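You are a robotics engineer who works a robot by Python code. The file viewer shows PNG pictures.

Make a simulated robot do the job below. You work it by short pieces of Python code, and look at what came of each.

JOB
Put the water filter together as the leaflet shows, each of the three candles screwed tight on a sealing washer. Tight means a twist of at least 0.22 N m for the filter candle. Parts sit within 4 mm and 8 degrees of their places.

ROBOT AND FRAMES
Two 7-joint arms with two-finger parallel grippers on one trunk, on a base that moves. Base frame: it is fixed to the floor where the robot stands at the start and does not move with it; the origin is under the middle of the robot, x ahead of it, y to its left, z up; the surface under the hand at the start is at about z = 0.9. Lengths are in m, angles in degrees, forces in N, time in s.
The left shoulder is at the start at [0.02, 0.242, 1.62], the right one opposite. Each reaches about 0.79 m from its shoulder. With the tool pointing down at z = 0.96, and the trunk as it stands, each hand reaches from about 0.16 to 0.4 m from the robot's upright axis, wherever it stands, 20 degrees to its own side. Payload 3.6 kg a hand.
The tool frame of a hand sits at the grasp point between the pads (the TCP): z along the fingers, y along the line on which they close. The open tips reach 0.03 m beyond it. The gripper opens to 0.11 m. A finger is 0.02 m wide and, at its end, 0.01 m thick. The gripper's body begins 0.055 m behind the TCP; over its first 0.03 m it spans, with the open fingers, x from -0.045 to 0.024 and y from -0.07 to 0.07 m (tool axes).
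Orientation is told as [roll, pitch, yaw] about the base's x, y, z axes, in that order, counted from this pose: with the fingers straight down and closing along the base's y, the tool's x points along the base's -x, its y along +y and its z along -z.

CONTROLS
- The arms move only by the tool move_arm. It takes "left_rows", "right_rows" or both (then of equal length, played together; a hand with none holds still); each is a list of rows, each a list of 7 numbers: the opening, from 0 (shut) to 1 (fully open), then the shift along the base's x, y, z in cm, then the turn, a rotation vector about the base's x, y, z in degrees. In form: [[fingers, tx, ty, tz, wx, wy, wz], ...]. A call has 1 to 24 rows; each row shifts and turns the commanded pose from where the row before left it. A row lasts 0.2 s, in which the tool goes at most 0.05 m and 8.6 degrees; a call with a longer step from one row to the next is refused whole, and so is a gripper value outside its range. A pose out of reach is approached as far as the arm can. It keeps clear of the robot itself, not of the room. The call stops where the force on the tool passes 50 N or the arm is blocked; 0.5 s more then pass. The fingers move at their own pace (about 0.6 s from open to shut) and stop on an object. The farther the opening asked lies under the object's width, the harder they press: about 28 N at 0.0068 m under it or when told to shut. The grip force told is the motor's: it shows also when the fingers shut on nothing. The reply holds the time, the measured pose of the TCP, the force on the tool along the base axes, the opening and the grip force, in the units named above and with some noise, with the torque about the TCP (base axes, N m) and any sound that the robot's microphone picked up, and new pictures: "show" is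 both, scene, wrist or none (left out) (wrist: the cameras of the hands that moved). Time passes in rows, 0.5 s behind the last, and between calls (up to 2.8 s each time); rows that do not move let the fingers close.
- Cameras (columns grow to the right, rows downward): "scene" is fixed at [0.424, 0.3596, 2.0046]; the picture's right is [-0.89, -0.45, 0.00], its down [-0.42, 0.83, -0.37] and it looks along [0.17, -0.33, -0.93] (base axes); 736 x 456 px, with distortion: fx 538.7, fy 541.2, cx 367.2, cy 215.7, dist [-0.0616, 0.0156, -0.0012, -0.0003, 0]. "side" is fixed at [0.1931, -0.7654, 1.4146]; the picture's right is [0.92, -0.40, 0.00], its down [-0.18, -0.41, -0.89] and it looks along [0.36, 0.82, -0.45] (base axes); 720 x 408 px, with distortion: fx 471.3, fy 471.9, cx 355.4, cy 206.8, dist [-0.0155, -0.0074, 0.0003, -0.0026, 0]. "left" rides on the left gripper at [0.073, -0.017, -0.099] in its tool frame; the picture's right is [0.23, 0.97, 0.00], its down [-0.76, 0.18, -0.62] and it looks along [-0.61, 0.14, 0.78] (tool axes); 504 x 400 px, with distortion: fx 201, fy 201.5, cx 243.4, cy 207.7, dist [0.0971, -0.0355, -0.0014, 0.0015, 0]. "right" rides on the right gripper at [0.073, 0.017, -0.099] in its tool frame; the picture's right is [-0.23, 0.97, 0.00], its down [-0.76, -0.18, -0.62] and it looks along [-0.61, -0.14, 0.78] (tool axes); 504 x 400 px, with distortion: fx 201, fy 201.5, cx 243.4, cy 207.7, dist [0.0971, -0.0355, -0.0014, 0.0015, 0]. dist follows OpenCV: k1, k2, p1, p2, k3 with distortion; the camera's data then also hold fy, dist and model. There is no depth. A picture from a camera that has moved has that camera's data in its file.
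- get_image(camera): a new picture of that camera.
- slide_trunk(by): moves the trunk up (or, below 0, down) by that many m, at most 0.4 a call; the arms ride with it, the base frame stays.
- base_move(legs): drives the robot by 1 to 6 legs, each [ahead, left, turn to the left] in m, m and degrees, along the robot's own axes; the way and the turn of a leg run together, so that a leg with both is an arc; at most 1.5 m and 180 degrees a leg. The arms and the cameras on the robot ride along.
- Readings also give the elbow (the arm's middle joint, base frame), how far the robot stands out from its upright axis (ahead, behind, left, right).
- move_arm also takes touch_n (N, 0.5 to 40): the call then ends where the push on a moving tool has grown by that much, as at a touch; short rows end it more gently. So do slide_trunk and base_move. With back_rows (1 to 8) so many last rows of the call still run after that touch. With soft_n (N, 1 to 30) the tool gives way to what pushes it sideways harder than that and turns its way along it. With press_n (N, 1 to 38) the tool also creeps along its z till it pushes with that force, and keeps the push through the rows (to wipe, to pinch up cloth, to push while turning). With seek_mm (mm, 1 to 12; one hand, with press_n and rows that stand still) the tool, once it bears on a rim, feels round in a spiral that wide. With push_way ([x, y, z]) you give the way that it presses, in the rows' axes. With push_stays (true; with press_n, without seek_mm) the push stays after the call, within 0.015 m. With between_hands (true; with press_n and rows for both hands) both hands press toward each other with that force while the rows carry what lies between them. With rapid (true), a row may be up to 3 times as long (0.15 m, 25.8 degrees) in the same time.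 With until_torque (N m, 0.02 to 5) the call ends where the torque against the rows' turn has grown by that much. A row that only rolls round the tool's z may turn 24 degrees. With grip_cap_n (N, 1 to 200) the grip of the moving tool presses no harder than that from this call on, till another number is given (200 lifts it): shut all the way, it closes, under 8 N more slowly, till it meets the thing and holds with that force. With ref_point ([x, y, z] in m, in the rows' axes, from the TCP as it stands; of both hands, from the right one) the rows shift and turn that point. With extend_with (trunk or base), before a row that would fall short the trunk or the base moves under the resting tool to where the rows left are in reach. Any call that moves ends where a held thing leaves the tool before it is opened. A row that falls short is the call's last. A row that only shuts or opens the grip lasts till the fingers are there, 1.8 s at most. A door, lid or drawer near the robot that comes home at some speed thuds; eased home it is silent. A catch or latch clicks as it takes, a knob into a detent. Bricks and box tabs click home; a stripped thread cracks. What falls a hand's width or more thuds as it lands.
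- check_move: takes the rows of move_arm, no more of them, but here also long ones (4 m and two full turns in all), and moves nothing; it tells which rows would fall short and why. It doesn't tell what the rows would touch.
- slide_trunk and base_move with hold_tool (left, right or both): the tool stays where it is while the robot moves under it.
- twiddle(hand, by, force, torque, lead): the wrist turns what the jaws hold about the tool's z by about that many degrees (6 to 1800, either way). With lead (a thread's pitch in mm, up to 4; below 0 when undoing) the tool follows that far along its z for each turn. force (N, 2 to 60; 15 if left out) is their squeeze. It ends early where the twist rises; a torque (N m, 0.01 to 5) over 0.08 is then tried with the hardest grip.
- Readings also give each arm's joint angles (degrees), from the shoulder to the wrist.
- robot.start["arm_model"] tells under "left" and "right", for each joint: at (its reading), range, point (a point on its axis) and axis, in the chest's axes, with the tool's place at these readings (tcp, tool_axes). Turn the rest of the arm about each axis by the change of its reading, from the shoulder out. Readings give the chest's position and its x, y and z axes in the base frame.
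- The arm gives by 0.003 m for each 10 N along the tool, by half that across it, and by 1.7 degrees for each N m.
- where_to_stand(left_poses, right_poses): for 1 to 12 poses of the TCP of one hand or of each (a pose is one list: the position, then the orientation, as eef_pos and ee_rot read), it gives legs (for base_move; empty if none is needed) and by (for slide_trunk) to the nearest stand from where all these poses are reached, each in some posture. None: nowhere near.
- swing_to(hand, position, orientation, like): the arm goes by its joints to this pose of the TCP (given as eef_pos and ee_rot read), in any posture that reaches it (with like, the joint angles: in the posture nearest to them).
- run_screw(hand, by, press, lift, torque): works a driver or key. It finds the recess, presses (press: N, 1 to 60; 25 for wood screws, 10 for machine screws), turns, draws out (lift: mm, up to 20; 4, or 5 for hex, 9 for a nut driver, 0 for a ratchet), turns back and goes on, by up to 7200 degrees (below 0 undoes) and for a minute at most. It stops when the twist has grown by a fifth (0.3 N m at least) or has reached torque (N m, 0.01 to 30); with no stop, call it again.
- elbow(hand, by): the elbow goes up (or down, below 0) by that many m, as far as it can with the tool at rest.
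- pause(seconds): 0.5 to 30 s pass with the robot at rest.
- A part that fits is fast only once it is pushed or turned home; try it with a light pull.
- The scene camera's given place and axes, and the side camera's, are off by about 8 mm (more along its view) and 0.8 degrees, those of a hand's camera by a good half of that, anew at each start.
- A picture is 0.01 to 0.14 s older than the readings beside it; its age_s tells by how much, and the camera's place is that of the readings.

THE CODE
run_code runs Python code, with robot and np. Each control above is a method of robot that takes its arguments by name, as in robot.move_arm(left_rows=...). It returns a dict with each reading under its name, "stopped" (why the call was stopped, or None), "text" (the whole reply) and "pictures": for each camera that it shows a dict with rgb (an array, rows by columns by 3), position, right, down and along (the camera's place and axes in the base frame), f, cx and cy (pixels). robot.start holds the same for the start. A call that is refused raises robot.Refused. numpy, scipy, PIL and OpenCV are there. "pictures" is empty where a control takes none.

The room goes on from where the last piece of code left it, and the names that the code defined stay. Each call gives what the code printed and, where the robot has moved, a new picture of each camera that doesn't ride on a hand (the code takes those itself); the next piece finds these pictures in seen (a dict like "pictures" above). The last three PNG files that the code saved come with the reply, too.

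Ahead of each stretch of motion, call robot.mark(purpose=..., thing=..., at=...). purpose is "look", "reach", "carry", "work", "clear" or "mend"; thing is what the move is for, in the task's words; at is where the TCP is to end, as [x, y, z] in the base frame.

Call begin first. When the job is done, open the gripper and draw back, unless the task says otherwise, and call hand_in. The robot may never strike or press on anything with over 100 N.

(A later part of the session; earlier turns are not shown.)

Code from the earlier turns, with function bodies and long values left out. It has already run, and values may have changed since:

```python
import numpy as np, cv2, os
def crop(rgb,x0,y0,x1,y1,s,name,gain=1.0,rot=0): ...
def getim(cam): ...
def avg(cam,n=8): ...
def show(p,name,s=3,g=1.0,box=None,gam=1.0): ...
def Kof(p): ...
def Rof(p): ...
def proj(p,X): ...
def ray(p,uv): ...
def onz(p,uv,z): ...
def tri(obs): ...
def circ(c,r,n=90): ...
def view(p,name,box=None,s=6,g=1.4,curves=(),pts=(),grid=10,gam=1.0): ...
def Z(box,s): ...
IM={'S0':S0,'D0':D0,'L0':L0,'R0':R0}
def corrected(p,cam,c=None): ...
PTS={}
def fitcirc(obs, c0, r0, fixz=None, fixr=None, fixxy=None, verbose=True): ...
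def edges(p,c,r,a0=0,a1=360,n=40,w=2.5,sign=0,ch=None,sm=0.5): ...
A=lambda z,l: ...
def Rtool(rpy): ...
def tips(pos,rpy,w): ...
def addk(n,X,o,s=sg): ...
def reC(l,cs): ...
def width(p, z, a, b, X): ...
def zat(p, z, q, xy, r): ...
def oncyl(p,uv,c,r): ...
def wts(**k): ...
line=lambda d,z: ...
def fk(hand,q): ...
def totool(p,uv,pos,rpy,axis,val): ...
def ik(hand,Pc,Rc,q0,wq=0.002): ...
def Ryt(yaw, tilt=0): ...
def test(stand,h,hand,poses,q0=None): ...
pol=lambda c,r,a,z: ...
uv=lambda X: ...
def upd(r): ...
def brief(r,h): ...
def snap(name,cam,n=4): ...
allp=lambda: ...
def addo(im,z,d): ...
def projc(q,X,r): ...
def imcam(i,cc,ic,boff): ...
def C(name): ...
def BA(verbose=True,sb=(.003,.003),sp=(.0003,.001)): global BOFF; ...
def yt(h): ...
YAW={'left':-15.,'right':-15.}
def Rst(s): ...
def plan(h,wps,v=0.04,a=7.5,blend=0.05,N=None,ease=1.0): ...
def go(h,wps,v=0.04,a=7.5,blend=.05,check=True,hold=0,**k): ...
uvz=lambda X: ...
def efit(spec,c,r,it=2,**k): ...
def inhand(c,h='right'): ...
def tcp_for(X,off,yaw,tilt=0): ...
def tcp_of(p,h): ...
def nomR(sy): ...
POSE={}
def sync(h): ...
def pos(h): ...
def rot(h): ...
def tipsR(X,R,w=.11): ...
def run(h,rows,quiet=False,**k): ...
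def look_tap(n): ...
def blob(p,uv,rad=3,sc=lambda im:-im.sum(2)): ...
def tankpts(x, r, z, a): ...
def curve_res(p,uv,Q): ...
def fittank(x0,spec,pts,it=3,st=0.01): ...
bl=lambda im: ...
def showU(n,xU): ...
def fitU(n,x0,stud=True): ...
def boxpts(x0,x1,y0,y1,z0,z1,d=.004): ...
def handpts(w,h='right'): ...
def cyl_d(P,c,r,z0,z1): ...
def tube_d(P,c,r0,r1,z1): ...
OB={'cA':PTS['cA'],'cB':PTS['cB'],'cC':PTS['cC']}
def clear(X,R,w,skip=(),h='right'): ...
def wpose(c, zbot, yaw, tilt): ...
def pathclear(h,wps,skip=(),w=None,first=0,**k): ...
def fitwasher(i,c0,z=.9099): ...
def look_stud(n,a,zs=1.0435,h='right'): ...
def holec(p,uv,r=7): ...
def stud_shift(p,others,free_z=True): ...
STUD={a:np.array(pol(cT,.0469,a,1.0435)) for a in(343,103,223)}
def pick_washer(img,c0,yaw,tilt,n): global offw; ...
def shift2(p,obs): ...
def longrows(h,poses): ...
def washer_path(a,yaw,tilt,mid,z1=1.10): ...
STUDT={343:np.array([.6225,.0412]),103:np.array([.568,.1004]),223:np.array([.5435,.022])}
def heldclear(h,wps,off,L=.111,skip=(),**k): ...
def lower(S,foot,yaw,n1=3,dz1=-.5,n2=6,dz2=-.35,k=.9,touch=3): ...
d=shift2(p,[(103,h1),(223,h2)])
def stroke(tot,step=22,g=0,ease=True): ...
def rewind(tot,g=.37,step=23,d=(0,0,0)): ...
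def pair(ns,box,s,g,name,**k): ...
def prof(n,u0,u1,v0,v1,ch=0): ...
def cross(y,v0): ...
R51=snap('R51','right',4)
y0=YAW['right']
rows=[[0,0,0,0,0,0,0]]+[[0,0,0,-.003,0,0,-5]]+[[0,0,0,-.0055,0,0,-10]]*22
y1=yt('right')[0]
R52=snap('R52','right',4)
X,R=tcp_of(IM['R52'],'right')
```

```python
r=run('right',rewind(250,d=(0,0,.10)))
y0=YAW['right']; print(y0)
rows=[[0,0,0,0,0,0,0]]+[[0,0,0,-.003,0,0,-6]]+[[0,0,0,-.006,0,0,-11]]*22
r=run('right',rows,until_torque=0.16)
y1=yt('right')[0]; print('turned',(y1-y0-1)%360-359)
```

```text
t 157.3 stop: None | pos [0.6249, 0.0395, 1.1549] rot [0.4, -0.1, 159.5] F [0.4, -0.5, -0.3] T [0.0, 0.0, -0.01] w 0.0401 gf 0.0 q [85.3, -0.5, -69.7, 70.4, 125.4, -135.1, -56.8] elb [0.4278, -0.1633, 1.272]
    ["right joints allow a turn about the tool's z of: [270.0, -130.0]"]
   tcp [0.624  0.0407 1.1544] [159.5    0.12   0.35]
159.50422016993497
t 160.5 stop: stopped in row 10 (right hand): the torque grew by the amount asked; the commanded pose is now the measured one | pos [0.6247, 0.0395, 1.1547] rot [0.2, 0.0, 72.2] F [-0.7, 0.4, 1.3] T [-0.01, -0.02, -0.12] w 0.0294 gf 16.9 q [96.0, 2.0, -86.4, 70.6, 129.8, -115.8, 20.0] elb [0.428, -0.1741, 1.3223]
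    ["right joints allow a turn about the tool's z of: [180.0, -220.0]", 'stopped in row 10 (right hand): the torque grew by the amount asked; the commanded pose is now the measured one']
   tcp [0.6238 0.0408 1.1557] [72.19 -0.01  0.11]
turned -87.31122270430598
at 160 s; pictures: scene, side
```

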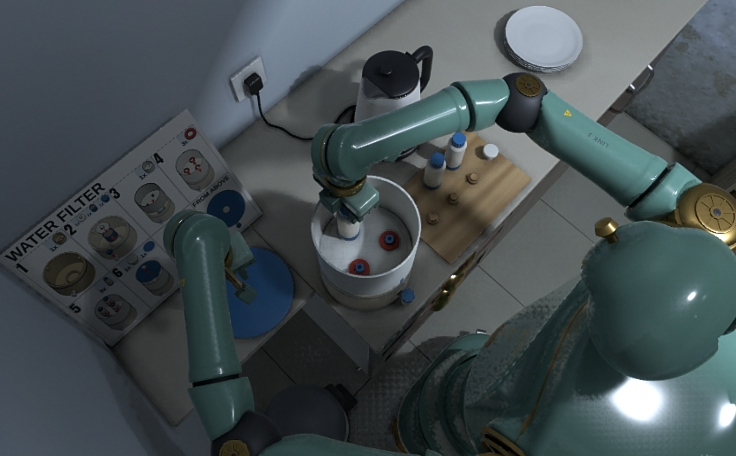

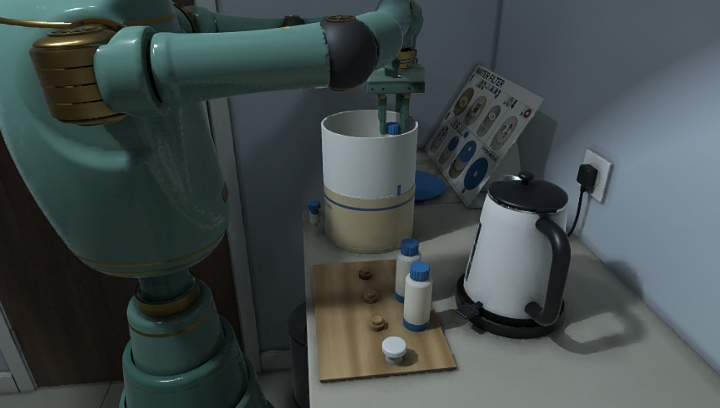

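```python
S53=snap('S53','scene',8); D53=snap('D53','side',4)
for n in ('S42','S47','S52','S53'):
    print(n,np.round(holec(IM[n],(389.5,238),1),2),np.round(holec(IM[n],(359.5,267),1),2))
pair(('S52','S53'),(335,215,425,310),8,1.4,'b.png')
pair(('D52','D53'),(300,170,425,255),6,1.4,'c.png')
```

```text
S42 [394.13 236.  ] [359.84 266.89]
S47 [393.33 234.54] [359.07 266.99]
S52 [393.13 234.8 ] [364.9  266.81]
S53 [394.  236.2] [358.97 266.72]
at 160 s; pictures: b.png, c.png
```

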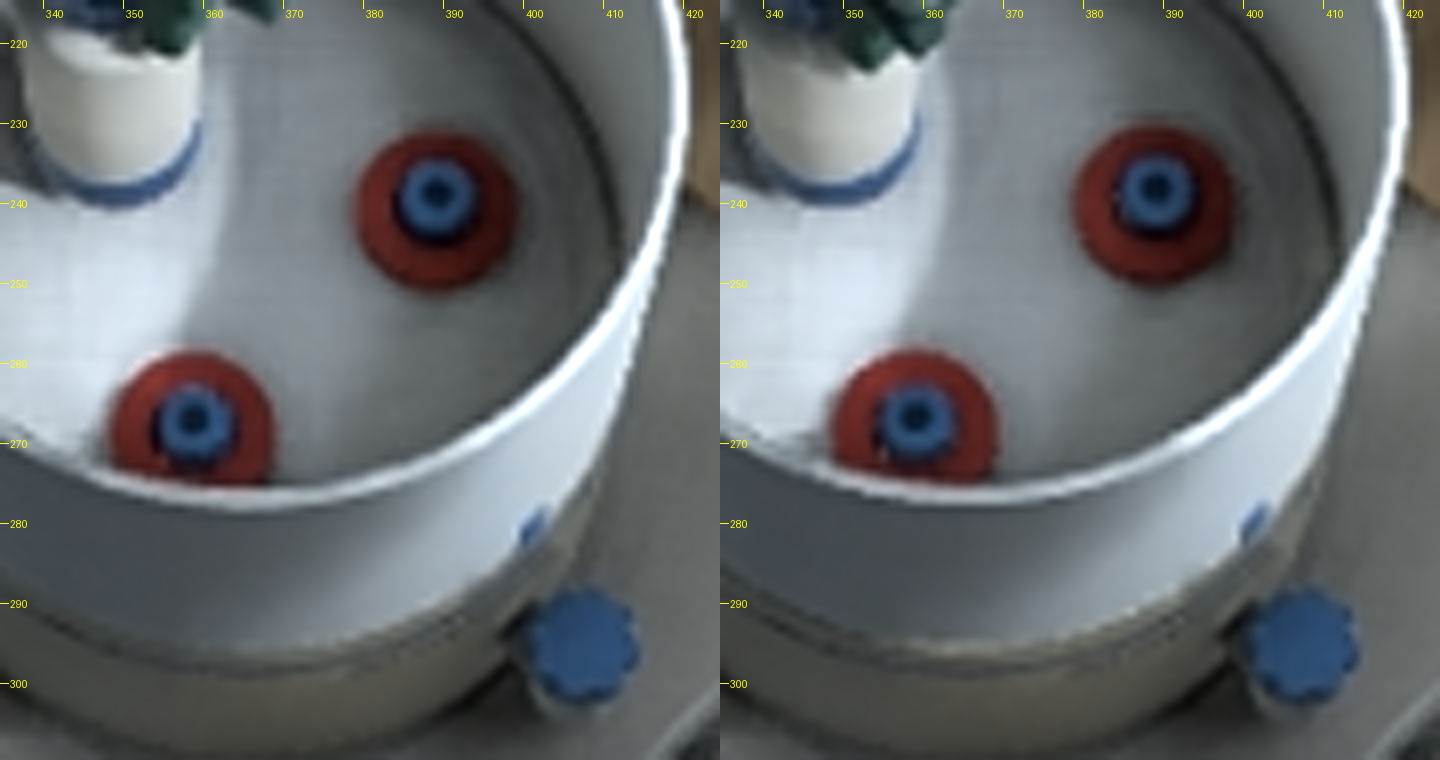

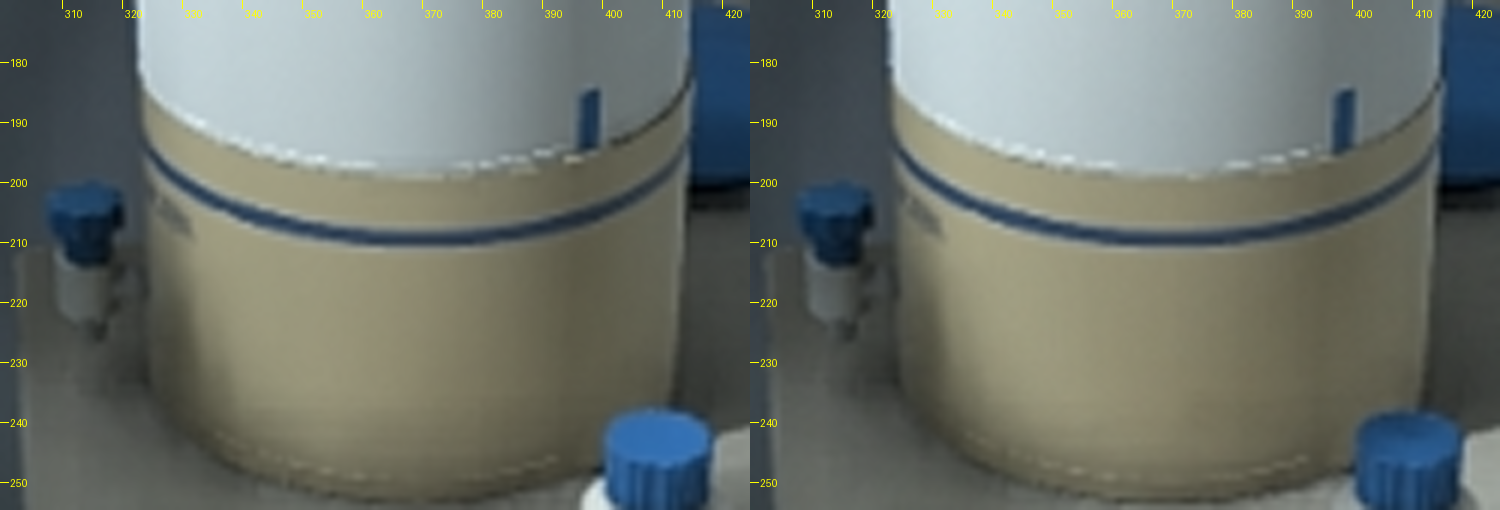

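```python
y0=yt('right')[0]; log=[]
for i,st in enumerate([4,2,2,2,2,2,2,2]):
    r=run('right',[[0,0,0,0,0,0,-st/2]]*2,quiet=True,grip_cap_n=200)
    Tz=r['right_wrist_torque'][2]; print(round(yt('right')[0]-y0,1),r['right_wrist_torque'],r['right_ft_force'],r['right_grip_force'],r['right_width'],[l for l in r['text'].split('\n') if l.startswith('heard')],r['stopped'])
    if Tz>=.28 or 'heard' in r['text']: break
S54=snap('S54','scene',6); D54=snap('D54','side',4)
pair(('S53','S54'),(335,215,425,310),8,1.4,'b.png')
pair(('D53','D54'),(300,105,425,255),6,1.4,'c.png')
```

```text
-2.9 [-0.08, 0.01, 0.18] [1.1, 0.8, 1.9] 27.5 0.0291 [] None
-5.0 [0.02, -0.18, 0.23] [1.7, 1.3, -0.2] 27.7 0.0291 [] None
-7.1 [0.02, -0.04, 0.24] [2.6, -1.1, 1.0] 27.6 0.0291 [] None
-9.0 [-0.08, -0.08, 0.26] [2.7, -1.4, -0.8] 27.0 0.0291 [] None
-11.0 [-0.01, -0.02, 0.3] [-2.4, -0.8, -0.1] 27.4 0.0291 [] None
at 163 s; pictures: scene, side, b.png, c.png
```

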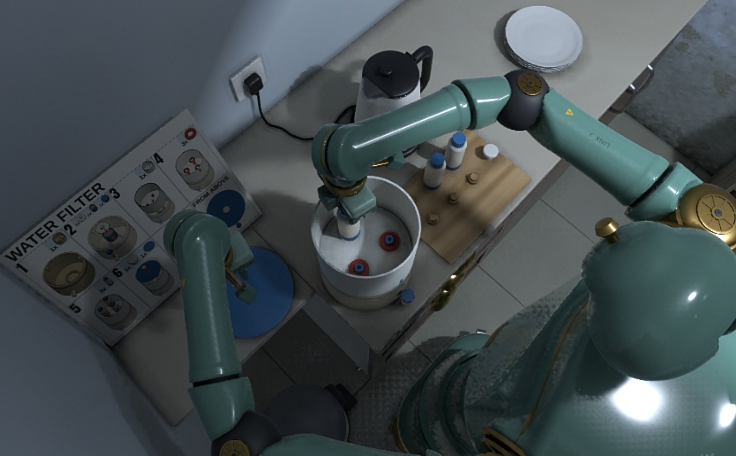

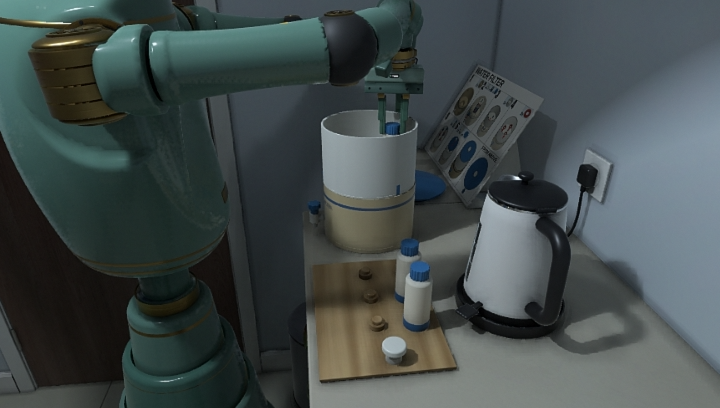

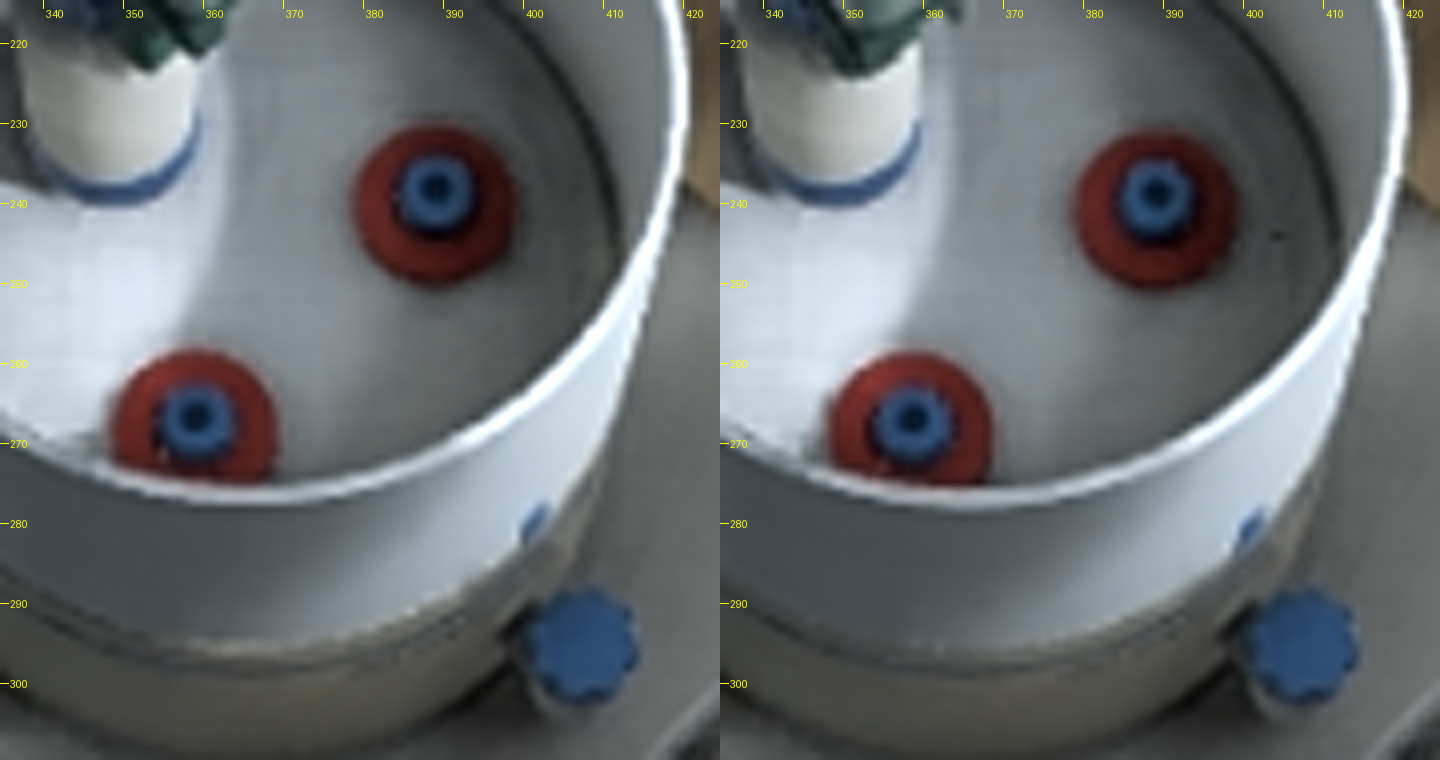

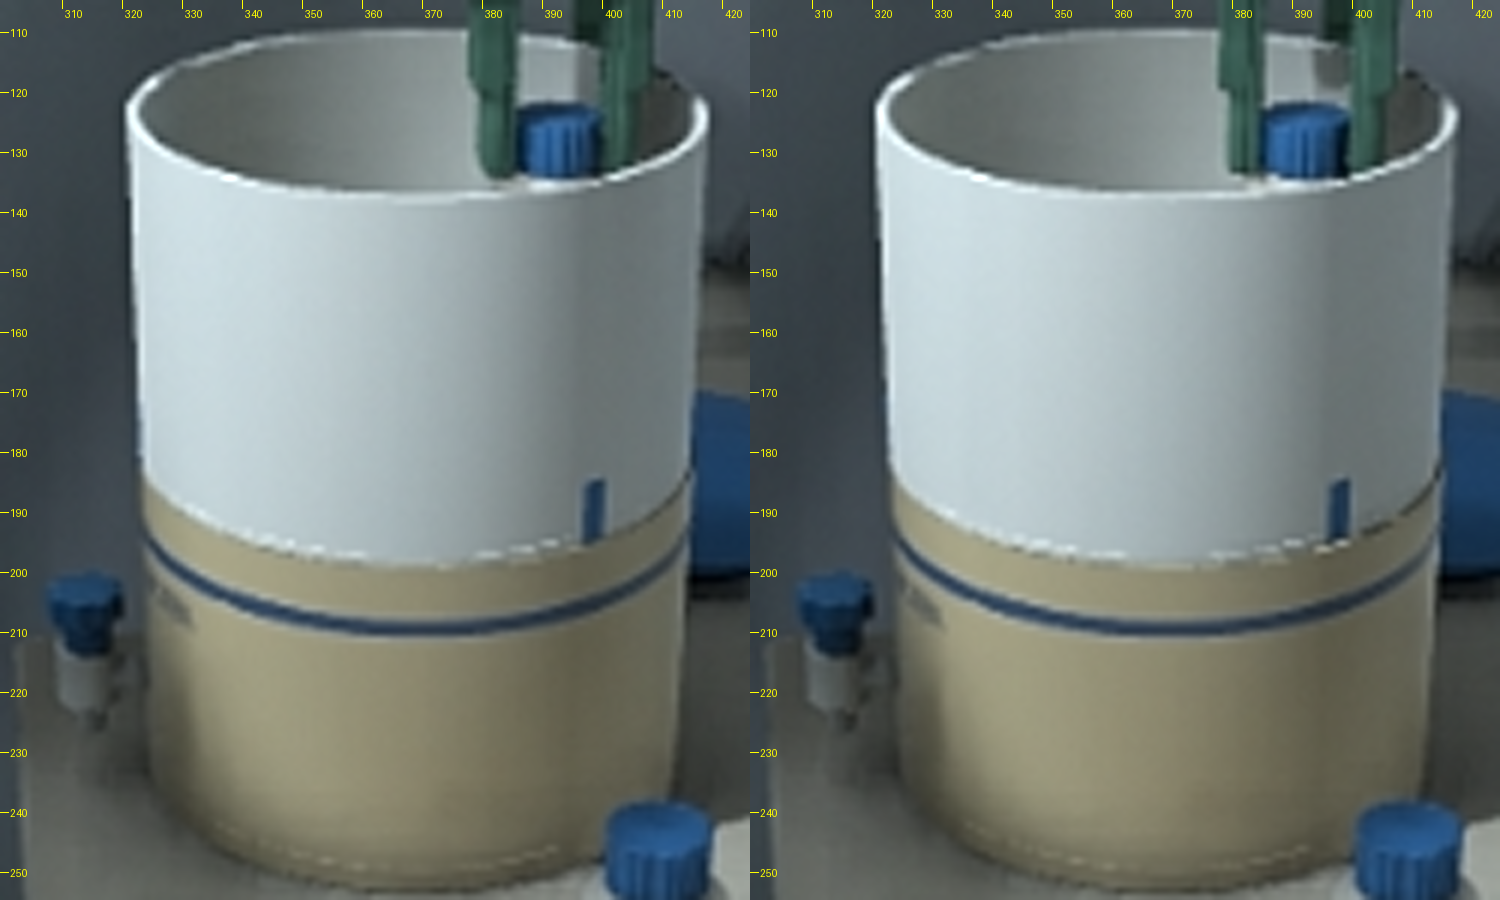

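```python
r=run('right',[[0,0,0,0,0,0,-1.2]]*2)
print(yt('right'),YAW)
OB['sA']=np.array([.6225,.0412,1.1395])
B=PTS['cB']+[0,.0008,0]
for yw in (90,100,110):
    wB=[dict(d=[0,0,.06],g=.40,b=.025),dict(p=[B[0]+.005,B[1]+.03,1.215],yaw=yw-5,g=.44,b=.07),dict(p=[B[0],B[1],1.09],yaw=yw,b=.03),dict(p=[B[0],B[1],1.0335],yaw=yw)]
    pathclear('right',wB,skip=('sA','cB'),w=.0485,v=.042,a=8)
rows,Q=plan('right',wB,v=.042,a=8); print(np.round(Q[:,:6],3))
```

```text
t 164.1 stop: None | pos [0.6234, 0.0409, 1.1541] rot [0.1, 0.0, 59.1] F [-1.3, -0.7, 1.3] T [-0.02, 0.0, 0.33] w 0.0291 gf 27.0 q [97.7, 2.1, -89.0, 70.8, 130.7, -113.0, 31.8] elb [0.4312, -0.1741, 1.3335]
    ["right joints allow a turn about the tool's z of: [170.0, -230.0]"]
   tcp [0.6228 0.0415 1.1565] [58.93 -0.1  -0.  ]
(np.float64(58.93096507320138), np.float64(-0.10176103969834542), np.float64(-0.0024107012719080632)) {'left': -30, 'right': np.float64(58.93096507320138)}
rows 12 min clear [(8.6, 'fing', 'tank', 0.0), (12.1, 'fing', 'tank', 0.3), (22.0, 'fing', 'tank', 0.7)]
rows 12 min clear [(8.6, 'fing', 'tank', 0.0), (12.1, 'fing', 'tank', 0.3), (22.0, 'fing', 'tank', 0.7)]
rows 12 min clear [(8.7, 'fing', 'tank', 0.0), (16.0, 'fing', 'tank', 0.3), (27.4, 'fing', 'tank', 0.7)]
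[[  0.623   0.041   1.177  58.931  -0.102   0.138]
 [  0.619   0.031   1.214  61.301  -0.102   0.388]
 [  0.605  -0.004   1.216  69.172  -0.102   0.409]
 [  0.591  -0.039   1.216  77.044  -0.102   0.416]
 [  0.578  -0.074   1.216  84.915  -0.102   0.423]
 [  0.564  -0.109   1.215  92.787  -0.102   0.429]
 [  0.551  -0.145   1.205 100.596  -0.102   0.436]
 [  0.542  -0.171   1.175 106.052  -0.102   0.44 ]
 [  0.539  -0.183   1.136 108.17   -0.102   0.44 ]
 [  0.538  -0.191   1.095 109.595  -0.102   0.44 ]
 [  0.538  -0.194   1.054 110.     -0.102   0.44 ]
 [  0.538  -0.194   1.034 110.     -0.102   0.44 ]]
at 164 s; pictures: scene, side
```

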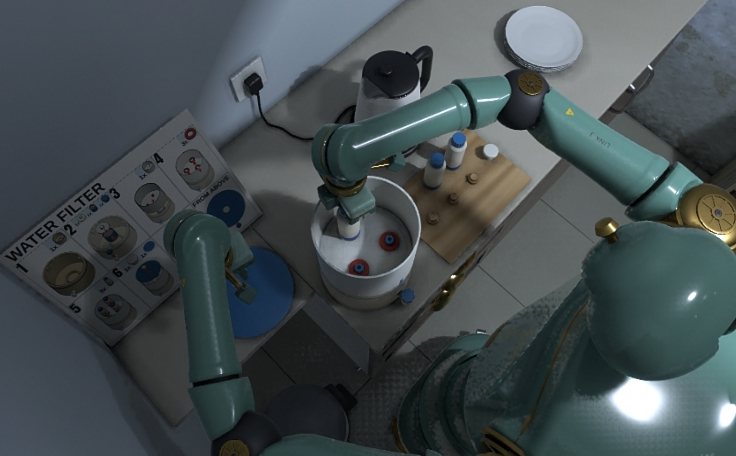

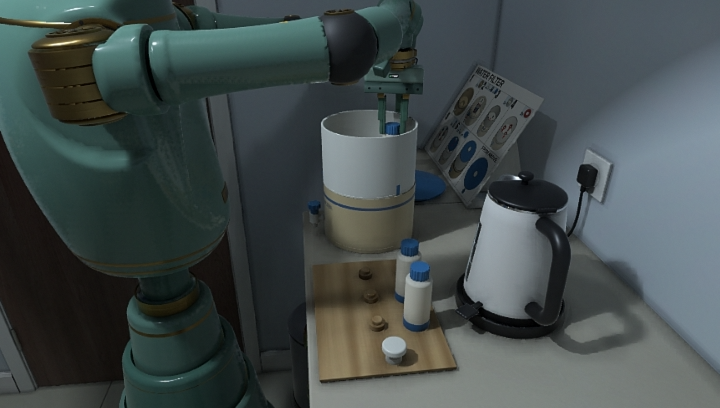

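```python
robot.mark(purpose='clear',thing='filter candle',at=[0.623,0.041,1.155])
r=run('right',[[.38,0,0,0,0,0,0]])
robot.mark(purpose='reach',thing='second filter candle',at=[float(B[0]),float(B[1]),1.032])
wB=[dict(d=[0,0,.06],g=.40,tilt=0,b=.025),dict(p=[B[0]+.005,B[1]+.025,1.215],yaw=104,g=.45,b=.07),dict(p=[B[0],B[1],1.10],yaw=110,b=.03),dict(p=[B[0],B[1],1.0345],yaw=110)]
print(pathclear('right',wB,skip=('sA','cB'),w=.0495,v=.04,a=8,first=2))
r=go('right',wB,v=.04,a=8)
p=snap('R55','right',4); X,R=tcp_of(IM['R55'],'right')
view(p,'a.png',box=(180,95,300,220),s=8,g=1.8,gam=.8,curves=[circ(X+R@np.array([0,-.0011,.0157]),.0143,40),circ(X+R@np.array([0,-.0011,.1267]),.0205,40)])
```

```text
t 164.6 stop: None | pos [0.6239, 0.0398, 1.1553] rot [0.1, 0.1, 58.4] F [-0.1, 0.0, 0.5] T [0.0, 0.03, 0.0] w 0.0422 gf 0.2 q [97.7, 2.1, -89.1, 70.7, 130.7, -112.9, 32.2] elb [0.4312, -0.1741, 1.3335]
    ["right joints allow a turn about the tool's z of: [170.0, -230.0]"]
   tcp [0.6234 0.0404 1.1549] [58.39  0.05  0.16]
rows 13 min clear [(28.8, 'fing', 'cC', 11.9), (29.4, 'body', 'kettle', 10.2), (29.4, 'body', 'kettle', 10.5)]
28.8
t 167.7 stop: None | pos [0.5385, -0.1935, 1.0327] rot [0.1, -0.1, 109.7] F [0.6, 0.3, 1.1] T [-0.01, 0.0, -0.01] w 0.0499 gf 0.1 q [66.6, 41.5, -68.6, 99.8, 110.9, -118.2, -31.5] elb [0.2959, -0.3489, 1.2023]
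    ["right joints allow a turn about the tool's z of: [210.0, -160.0]"]
   tcp [ 0.5376 -0.1923  1.0338] [109.74   0.14   0.15]
   err mm [-0.   1.2 -0.7] rows 13
at 168 s; pictures: scene, side, a.png
```

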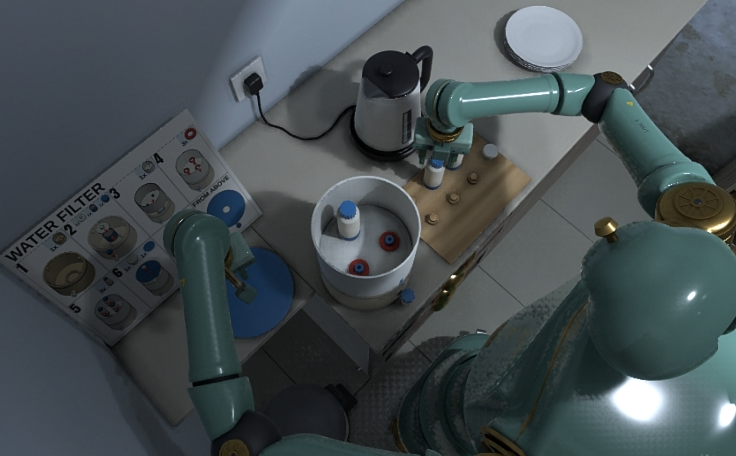

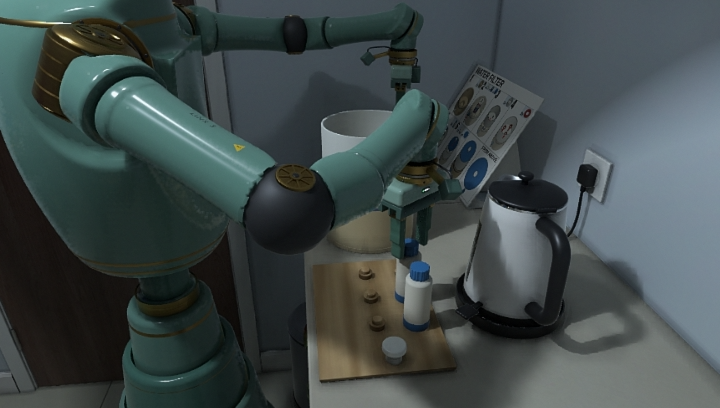

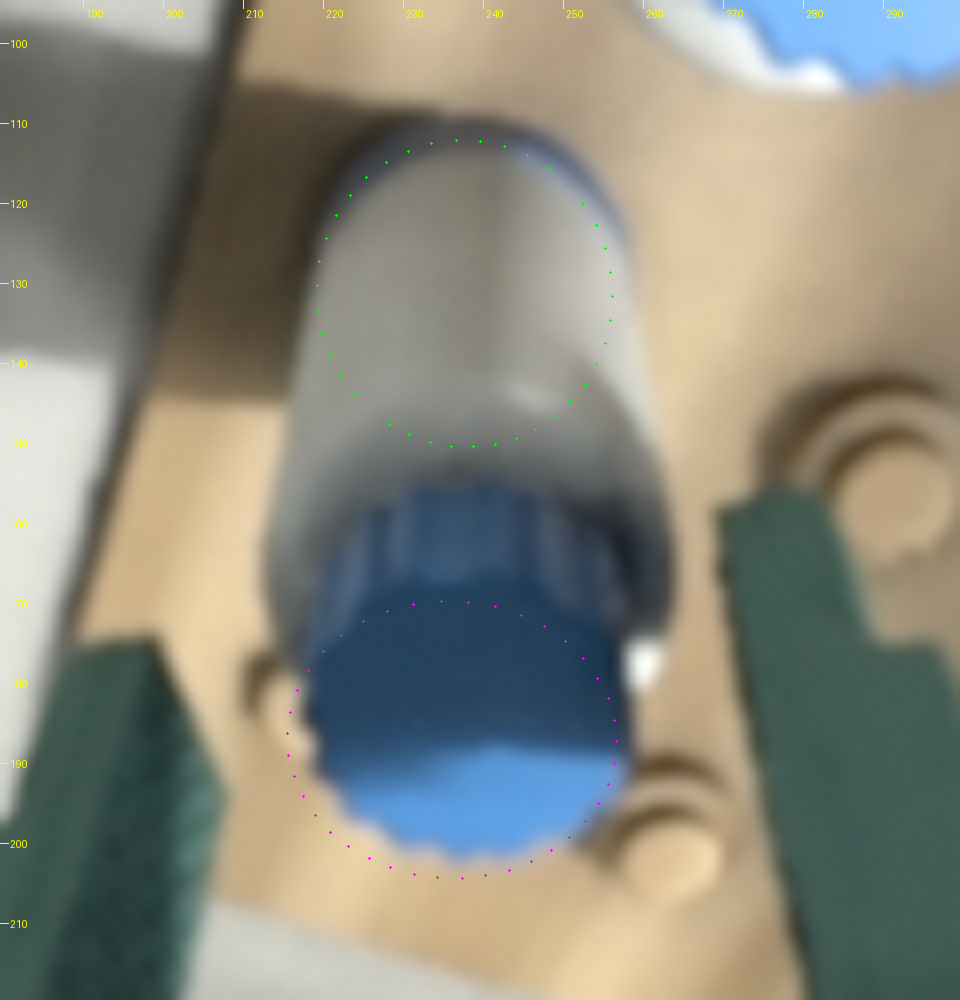

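```python
def capoff(p,X,R,uv,z=1.0165):
    # uv: centre of the cap's outline
    from scipy.optimize import least_squares
    def f(xy):
        q=proj(p,circ(np.r_[xy,z],.0143,60)); return (q.min(0)+q.max(0))/2-uv
    c=np.r_[least_squares(f,X[:2],x_scale=.001).x,z]; return c,R.T@(c-X)
cB,o=capoff(p,X,R,np.array([238.0,184.2])); print(cB,o)
dv=R@(o-np.array([-.0005,-.0011,.0157])); print(dv*1000)
dv*=85
r=run('right',[[.36,dv[0],dv[1],dv[2]*.6,0,0,0],[0,0,0,0,0,0,0]],grip_cap_n=24)
p=snap('R56','right',4); X,R=tcp_of(IM['R56'],'right')
view(p,'a.png',box=(180,95,300,220),s=8,g=1.8,gam=.8,curves=[circ(X+R@np.array([0,-.0011,.0157]),.0143,40),circ(X+R@np.array([0,-.0011,.1267]),.0205,40)])
```

```text
[ 0.5374 -0.1933  1.0165] [0.0009 0.0005 0.0173]
[-1.0588 -1.8731 -1.6369]
t 168.8 stop: None | pos [0.5371, -0.1948, 1.033] rot [0.0, 0.1, 109.8] F [0.0, -0.1, 1.7] T [0.02, -0.07, 0.03] w 0.0295 gf 22.3 q [66.5, 41.9, -68.6, 100.2, 110.6, -118.1, -31.6] elb [0.2926, -0.3502, 1.2054]
    ["right joints allow a turn about the tool's z of: [210.0, -160.0]"]
   tcp [ 0.5368 -0.1945  1.0341] [109.75  -0.12  -0.05]
at 169 s; pictures: scene, side, a.png
```

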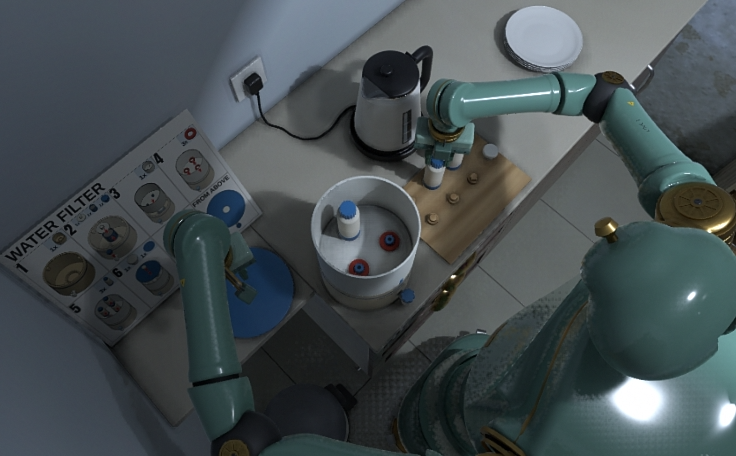

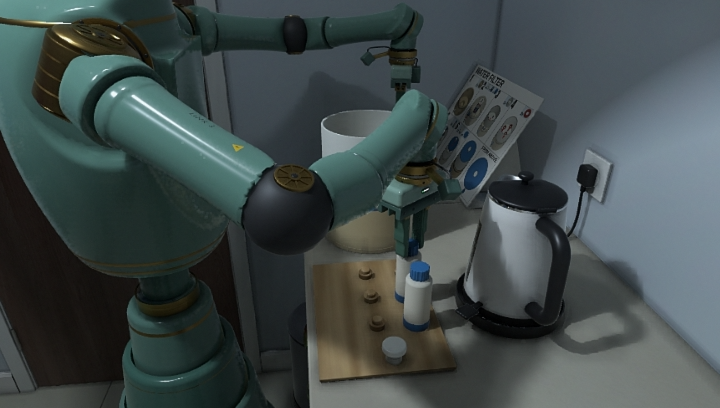

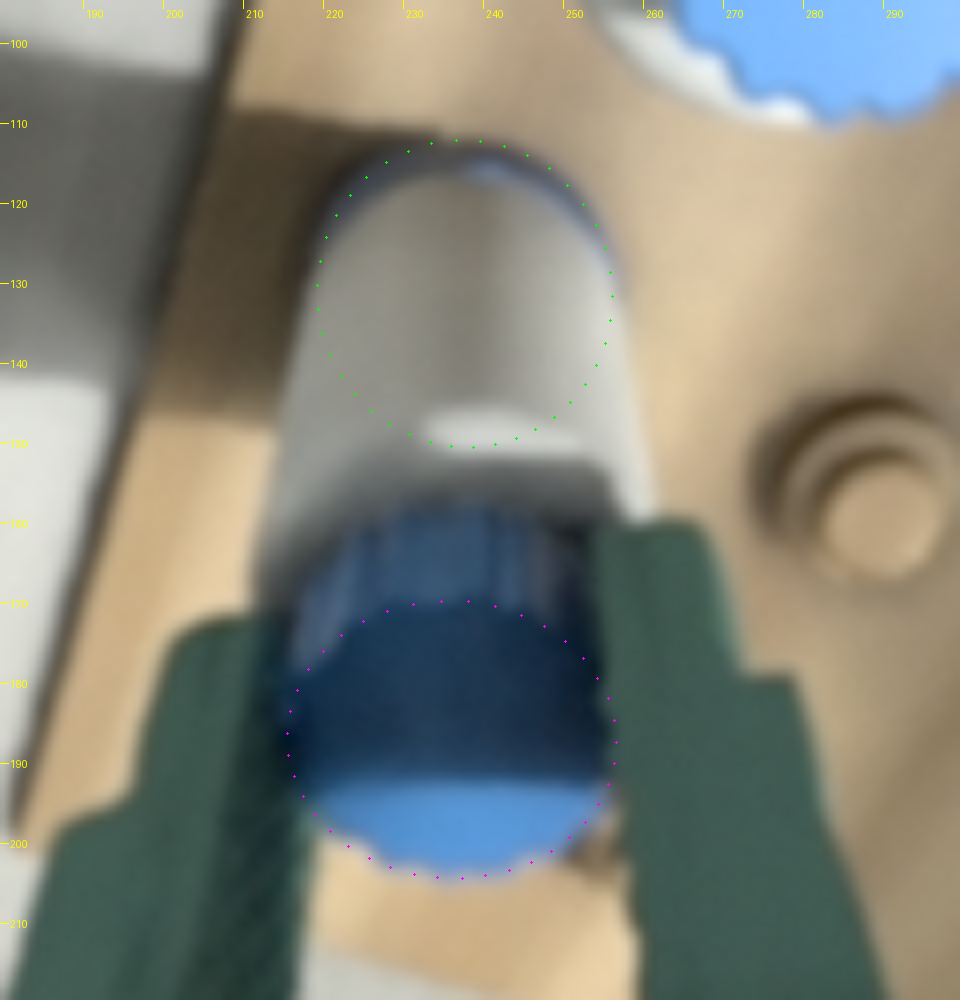

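```python
offB=np.array([-.0008,-.0002,.017]); footB=np.array([-.0006,-.0012,.128])
X1=tcp_for([*STUDT[103],1.20-.017],offB,272); print(X1)
X0=pos('right')
wB=[dict(p=[X0[0],X0[1],1.09],b=.03),dict(p=[.542,-.150,1.315],yaw=180,b=.09),dict(p=[X1[0]-.002,X1[1]-.012,1.315],yaw=256,b=.04),dict(p=[X1[0],X1[1],1.25],yaw=272,b=.02),dict(p=[X1[0],X1[1],1.193],yaw=272)]
heldclear('right',wB,offB,skip=('cB',),v=.044,a=8.2); pathclear('right',wB,skip=('cB',),w=.0295,v=.044,a=8.2)
rows,Q=plan('right',wB,v=.044,a=8.2); print(np.round(Q[:,:4],3))
print(robot.check_move(right_rows=rows)['text'])
lr=longrows('right',[(Q[i,:3],Rst(Q[i])) for i in (4,8,12,16,len(Q)-1)]+[([X1[0],X1[1],1.16],Ryt(y)) for y in (272,180,90,0,-60,-90,-100,-110)])
print(robot.check_move(right_rows=lr)['text'])
```

```text
[0.5682 0.1012 1.2   ]
held clear [(np.float64(25.6), 'tank', 22.0), (np.float64(25.6), 'tank', 22.2), (np.float64(25.6), 'tank', 22.4)]
rows 24 min clear [(29.6, 'body', 'kettle', 0.0), (29.9, 'body', 'kettle', 0.3), (30.3, 'body', 'kettle', 0.7)]
[[  0.537  -0.194   1.051 109.749]
 [  0.537  -0.194   1.088 111.211]
 [  0.537  -0.189   1.12  118.988]
 [  0.538  -0.184   1.145 127.034]
 [  0.539  -0.178   1.171 135.079]
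 [  0.539  -0.173   1.197 143.125]
 [  0.54   -0.168   1.223 151.17 ]
 [  0.54   -0.163   1.248 159.215]
 [  0.541  -0.157   1.273 167.261]
 [  0.542  -0.147   1.293 175.306]
 [  0.544  -0.133   1.306 183.352]
 [  0.546  -0.113   1.314 191.397]
 [  0.548  -0.089   1.315 199.443]
 [  0.551  -0.063   1.315 207.488]
 [  0.553  -0.038   1.315 215.534]
 [  0.556  -0.013   1.315 223.579]
 [  0.558   0.012   1.315 231.624]
 [  0.561   0.038   1.315 239.67 ]
 [  0.564   0.063   1.315 247.715]
 [  0.566   0.084   1.308 255.761]
 [  0.567   0.095   1.283 263.806]
 [  0.568   0.101   1.247 271.251]
 [  0.568   0.101   1.21  272.   ]
 [  0.568   0.101   1.193 272.   ]]
every row is in reach
right hand would fall short: row 13 (row 13: joint 5, 7 at its end (1 is at the shoulder); short by 0.001 m and 4.0 degrees; another posture of the arm reaches the last pose; with extend_with the robot looks for a place from which the rows are in reach)
at 169 s; pictures: scene, side
```

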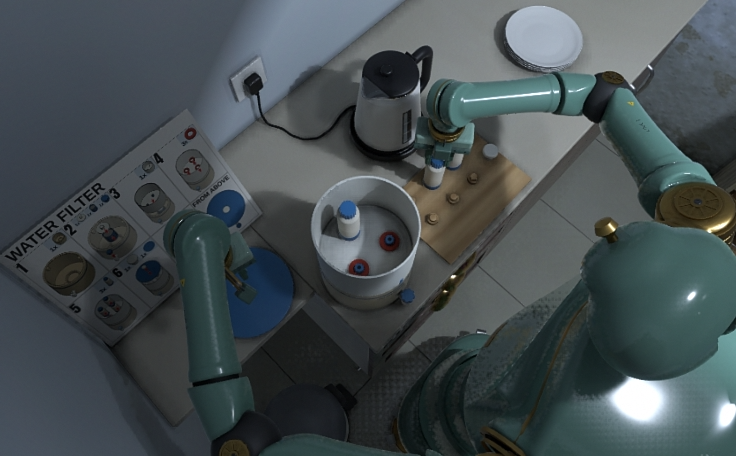

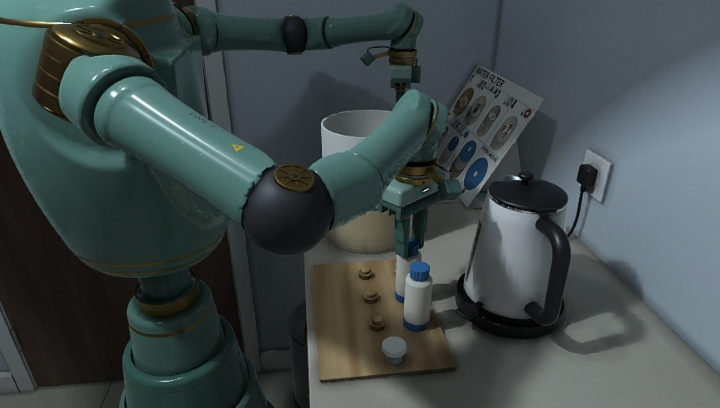

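```python
robot.mark(purpose='carry',thing='second filter candle',at=[float(X1[0]),float(X1[1]),1.165])
r=go('right',wB,v=.044,a=8.2)
OB.pop('cB')
p=snap('R57','right',5); X,R=tcp_of(IM['R57'],'right'); print(X)
cc=X+R@np.array([-.0008,-.0012,.017]); cb=X+R@footB
view(p,'a.png',box=(140,60,360,240),s=5,g=1.6,gam=.8,curves=[circ(cc,.0143,40),circ(cb,.0205,40),circ(STUD[103]-[0,0,.011],.0195,40),circ(STUD[223],.009,24),circ(np.r_[STUD[343][:2],1.1395],.0143,30)])
q=snap('S57','scene',5)
view(q,'b.png',box=(320,200,410,300),s=10,g=1.4,curves=[circ(cb,.0205,40),circ(STUD[103]-[0,0,.011],.0195,40),circ(STUD[223],.009,24)])
```

```text
t 174.0 stop: None | pos [0.5689, 0.1013, 1.1927] rot [-0.1, -0.1, -87.9] F [-0.1, -0.6, -1.9] T [-0.02, -0.04, 0.0] w 0.0295 gf 21.9 q [88.1, -4.8, -69.0, 80.1, 136.1, -142.3, -149.4] elb [0.4349, -0.1394, 1.2892]
    ["right joints allow a turn about the tool's z of: [360.0, -30.0]"]
   tcp [0.5688 0.1013 1.1922] [-87.86   0.18  -0.04]
   err mm [ 0.6  0.1 -0.8] rows 24
[0.5688 0.1013 1.1922]
at 174 s; pictures: scene, side, a.png, b.png
```

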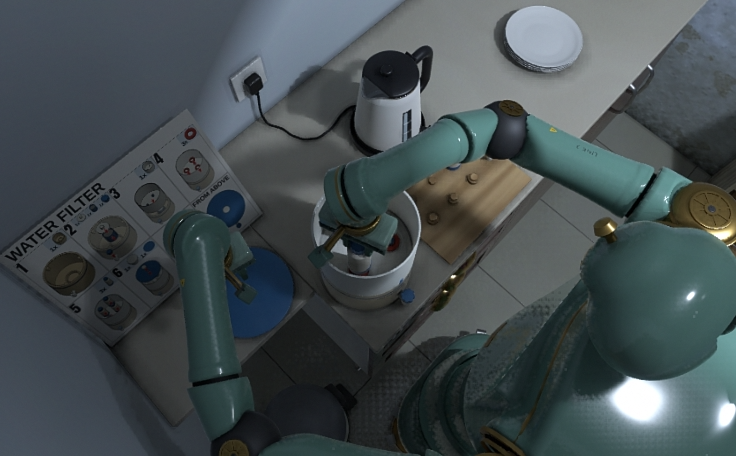

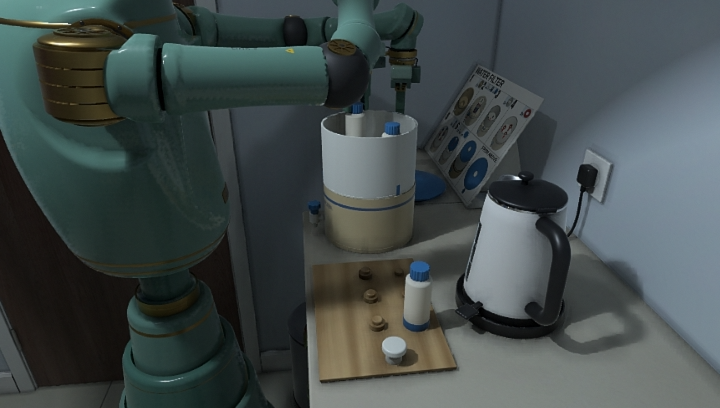

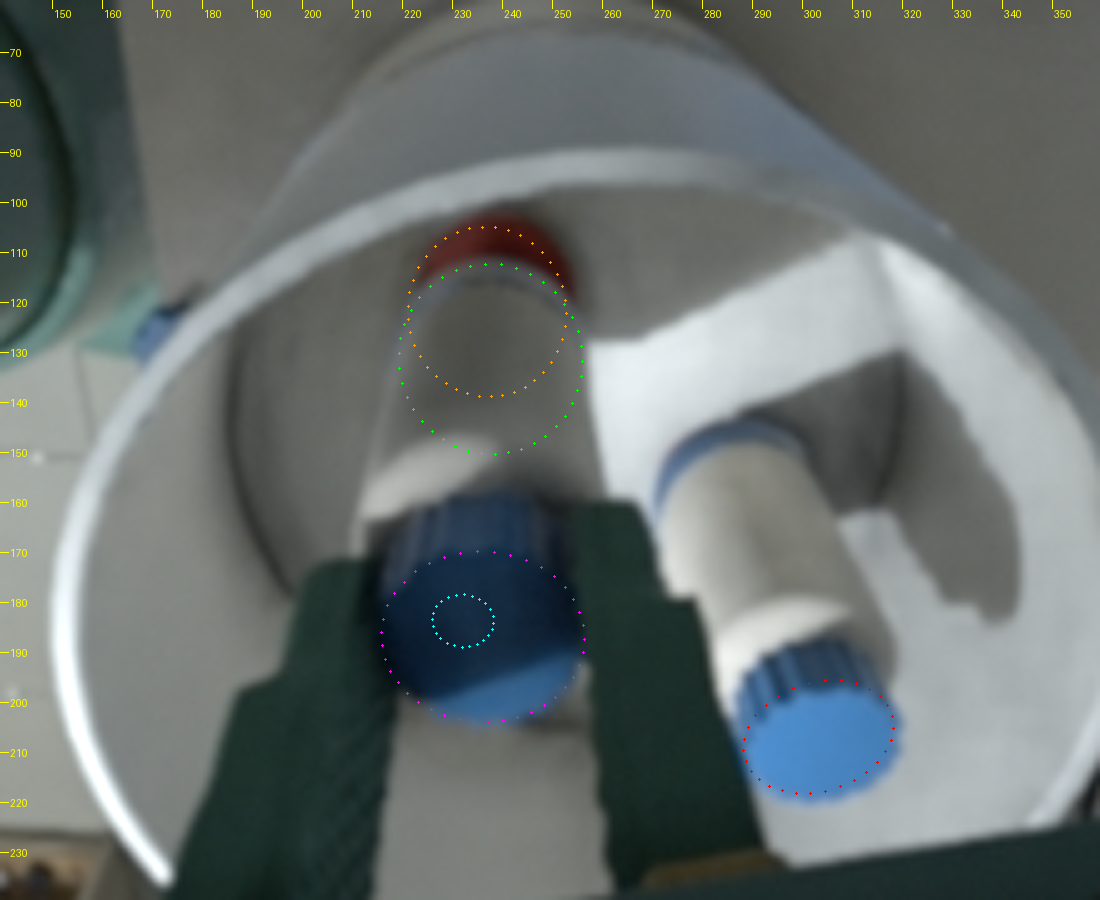

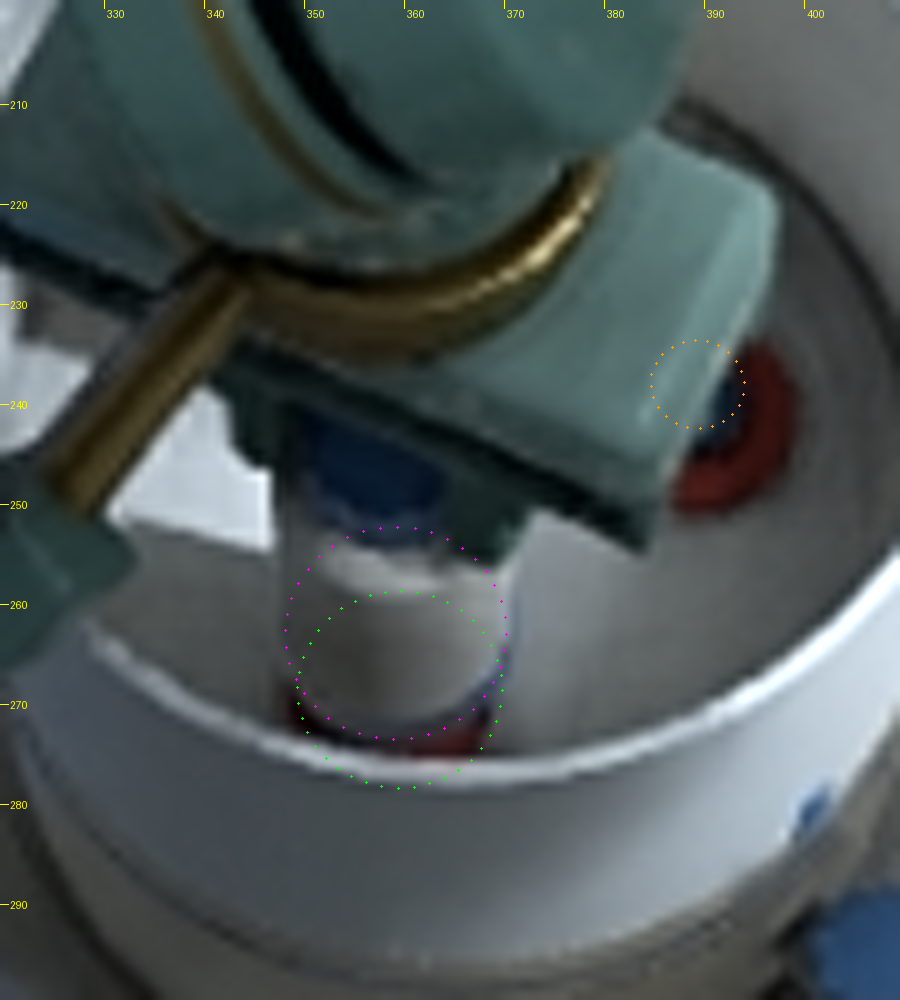

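```python
S=np.array([.5681,.1017,1.0435]); print(cb,(S-cb)*1000)
POSE['right']=(X,R)
r=lower(S,footB,276,n2=7,touch=3.5)
p=snap('R58','right',4); X,R=tcp_of(IM['R58'],'right'); cb=X+R@footB; print(X,cb)
view(p,'a.png',box=(180,80,340,230),s=6,g=1.8,gam=.8,curves=[circ(cb,.0205,40),circ(X+R@np.array([-.0008,-.0012,.017]),.0143,40),circ(S-[0,0,.011],.0195,40)])
D58=snap('D58','side',5); view(D58,'b.png',box=(330,95,410,145),s=10,g=1.6)
```

```text
[0.5675 0.1002 1.0642] [  0.578    1.4549 -20.7472]
[ 0.    0.01  0.03 -0.5   0.06 -0.01  1.16]
t 176.2 stop: stopped in row 8 (right hand): the force on the tool changed by as much as was asked; the commanded pose now lies on the row's line, as far along as the tool got | pos [0.5692, 0.101, 1.1653] rot [0.1, 0.4, -84.3] F [0.1, 1.8, -1.2] T [0.0, 0.01, 0.07] w 0.0295 gf 21.9 q [83.0, -4.9, -68.0, 81.1, 131.3, -142.5, -153.8] elb [0.4312, -0.1387, 1.2629]
    ["right joints allow a turn about the tool's z of: [360.0, -30.0]", "stopped in row 8 (right hand): the force on the tool changed by as much as was asked; the commanded pose now lies on the row's line, as far along as the tool got"]
   tcp [0.5696 0.1015 1.1651] [-84.25  -0.31   0.  ]
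[0.5696 0.1015 1.1651] [0.5684 0.1015 1.0371]
at 176 s; pictures: scene, side, a.png, b.png
```

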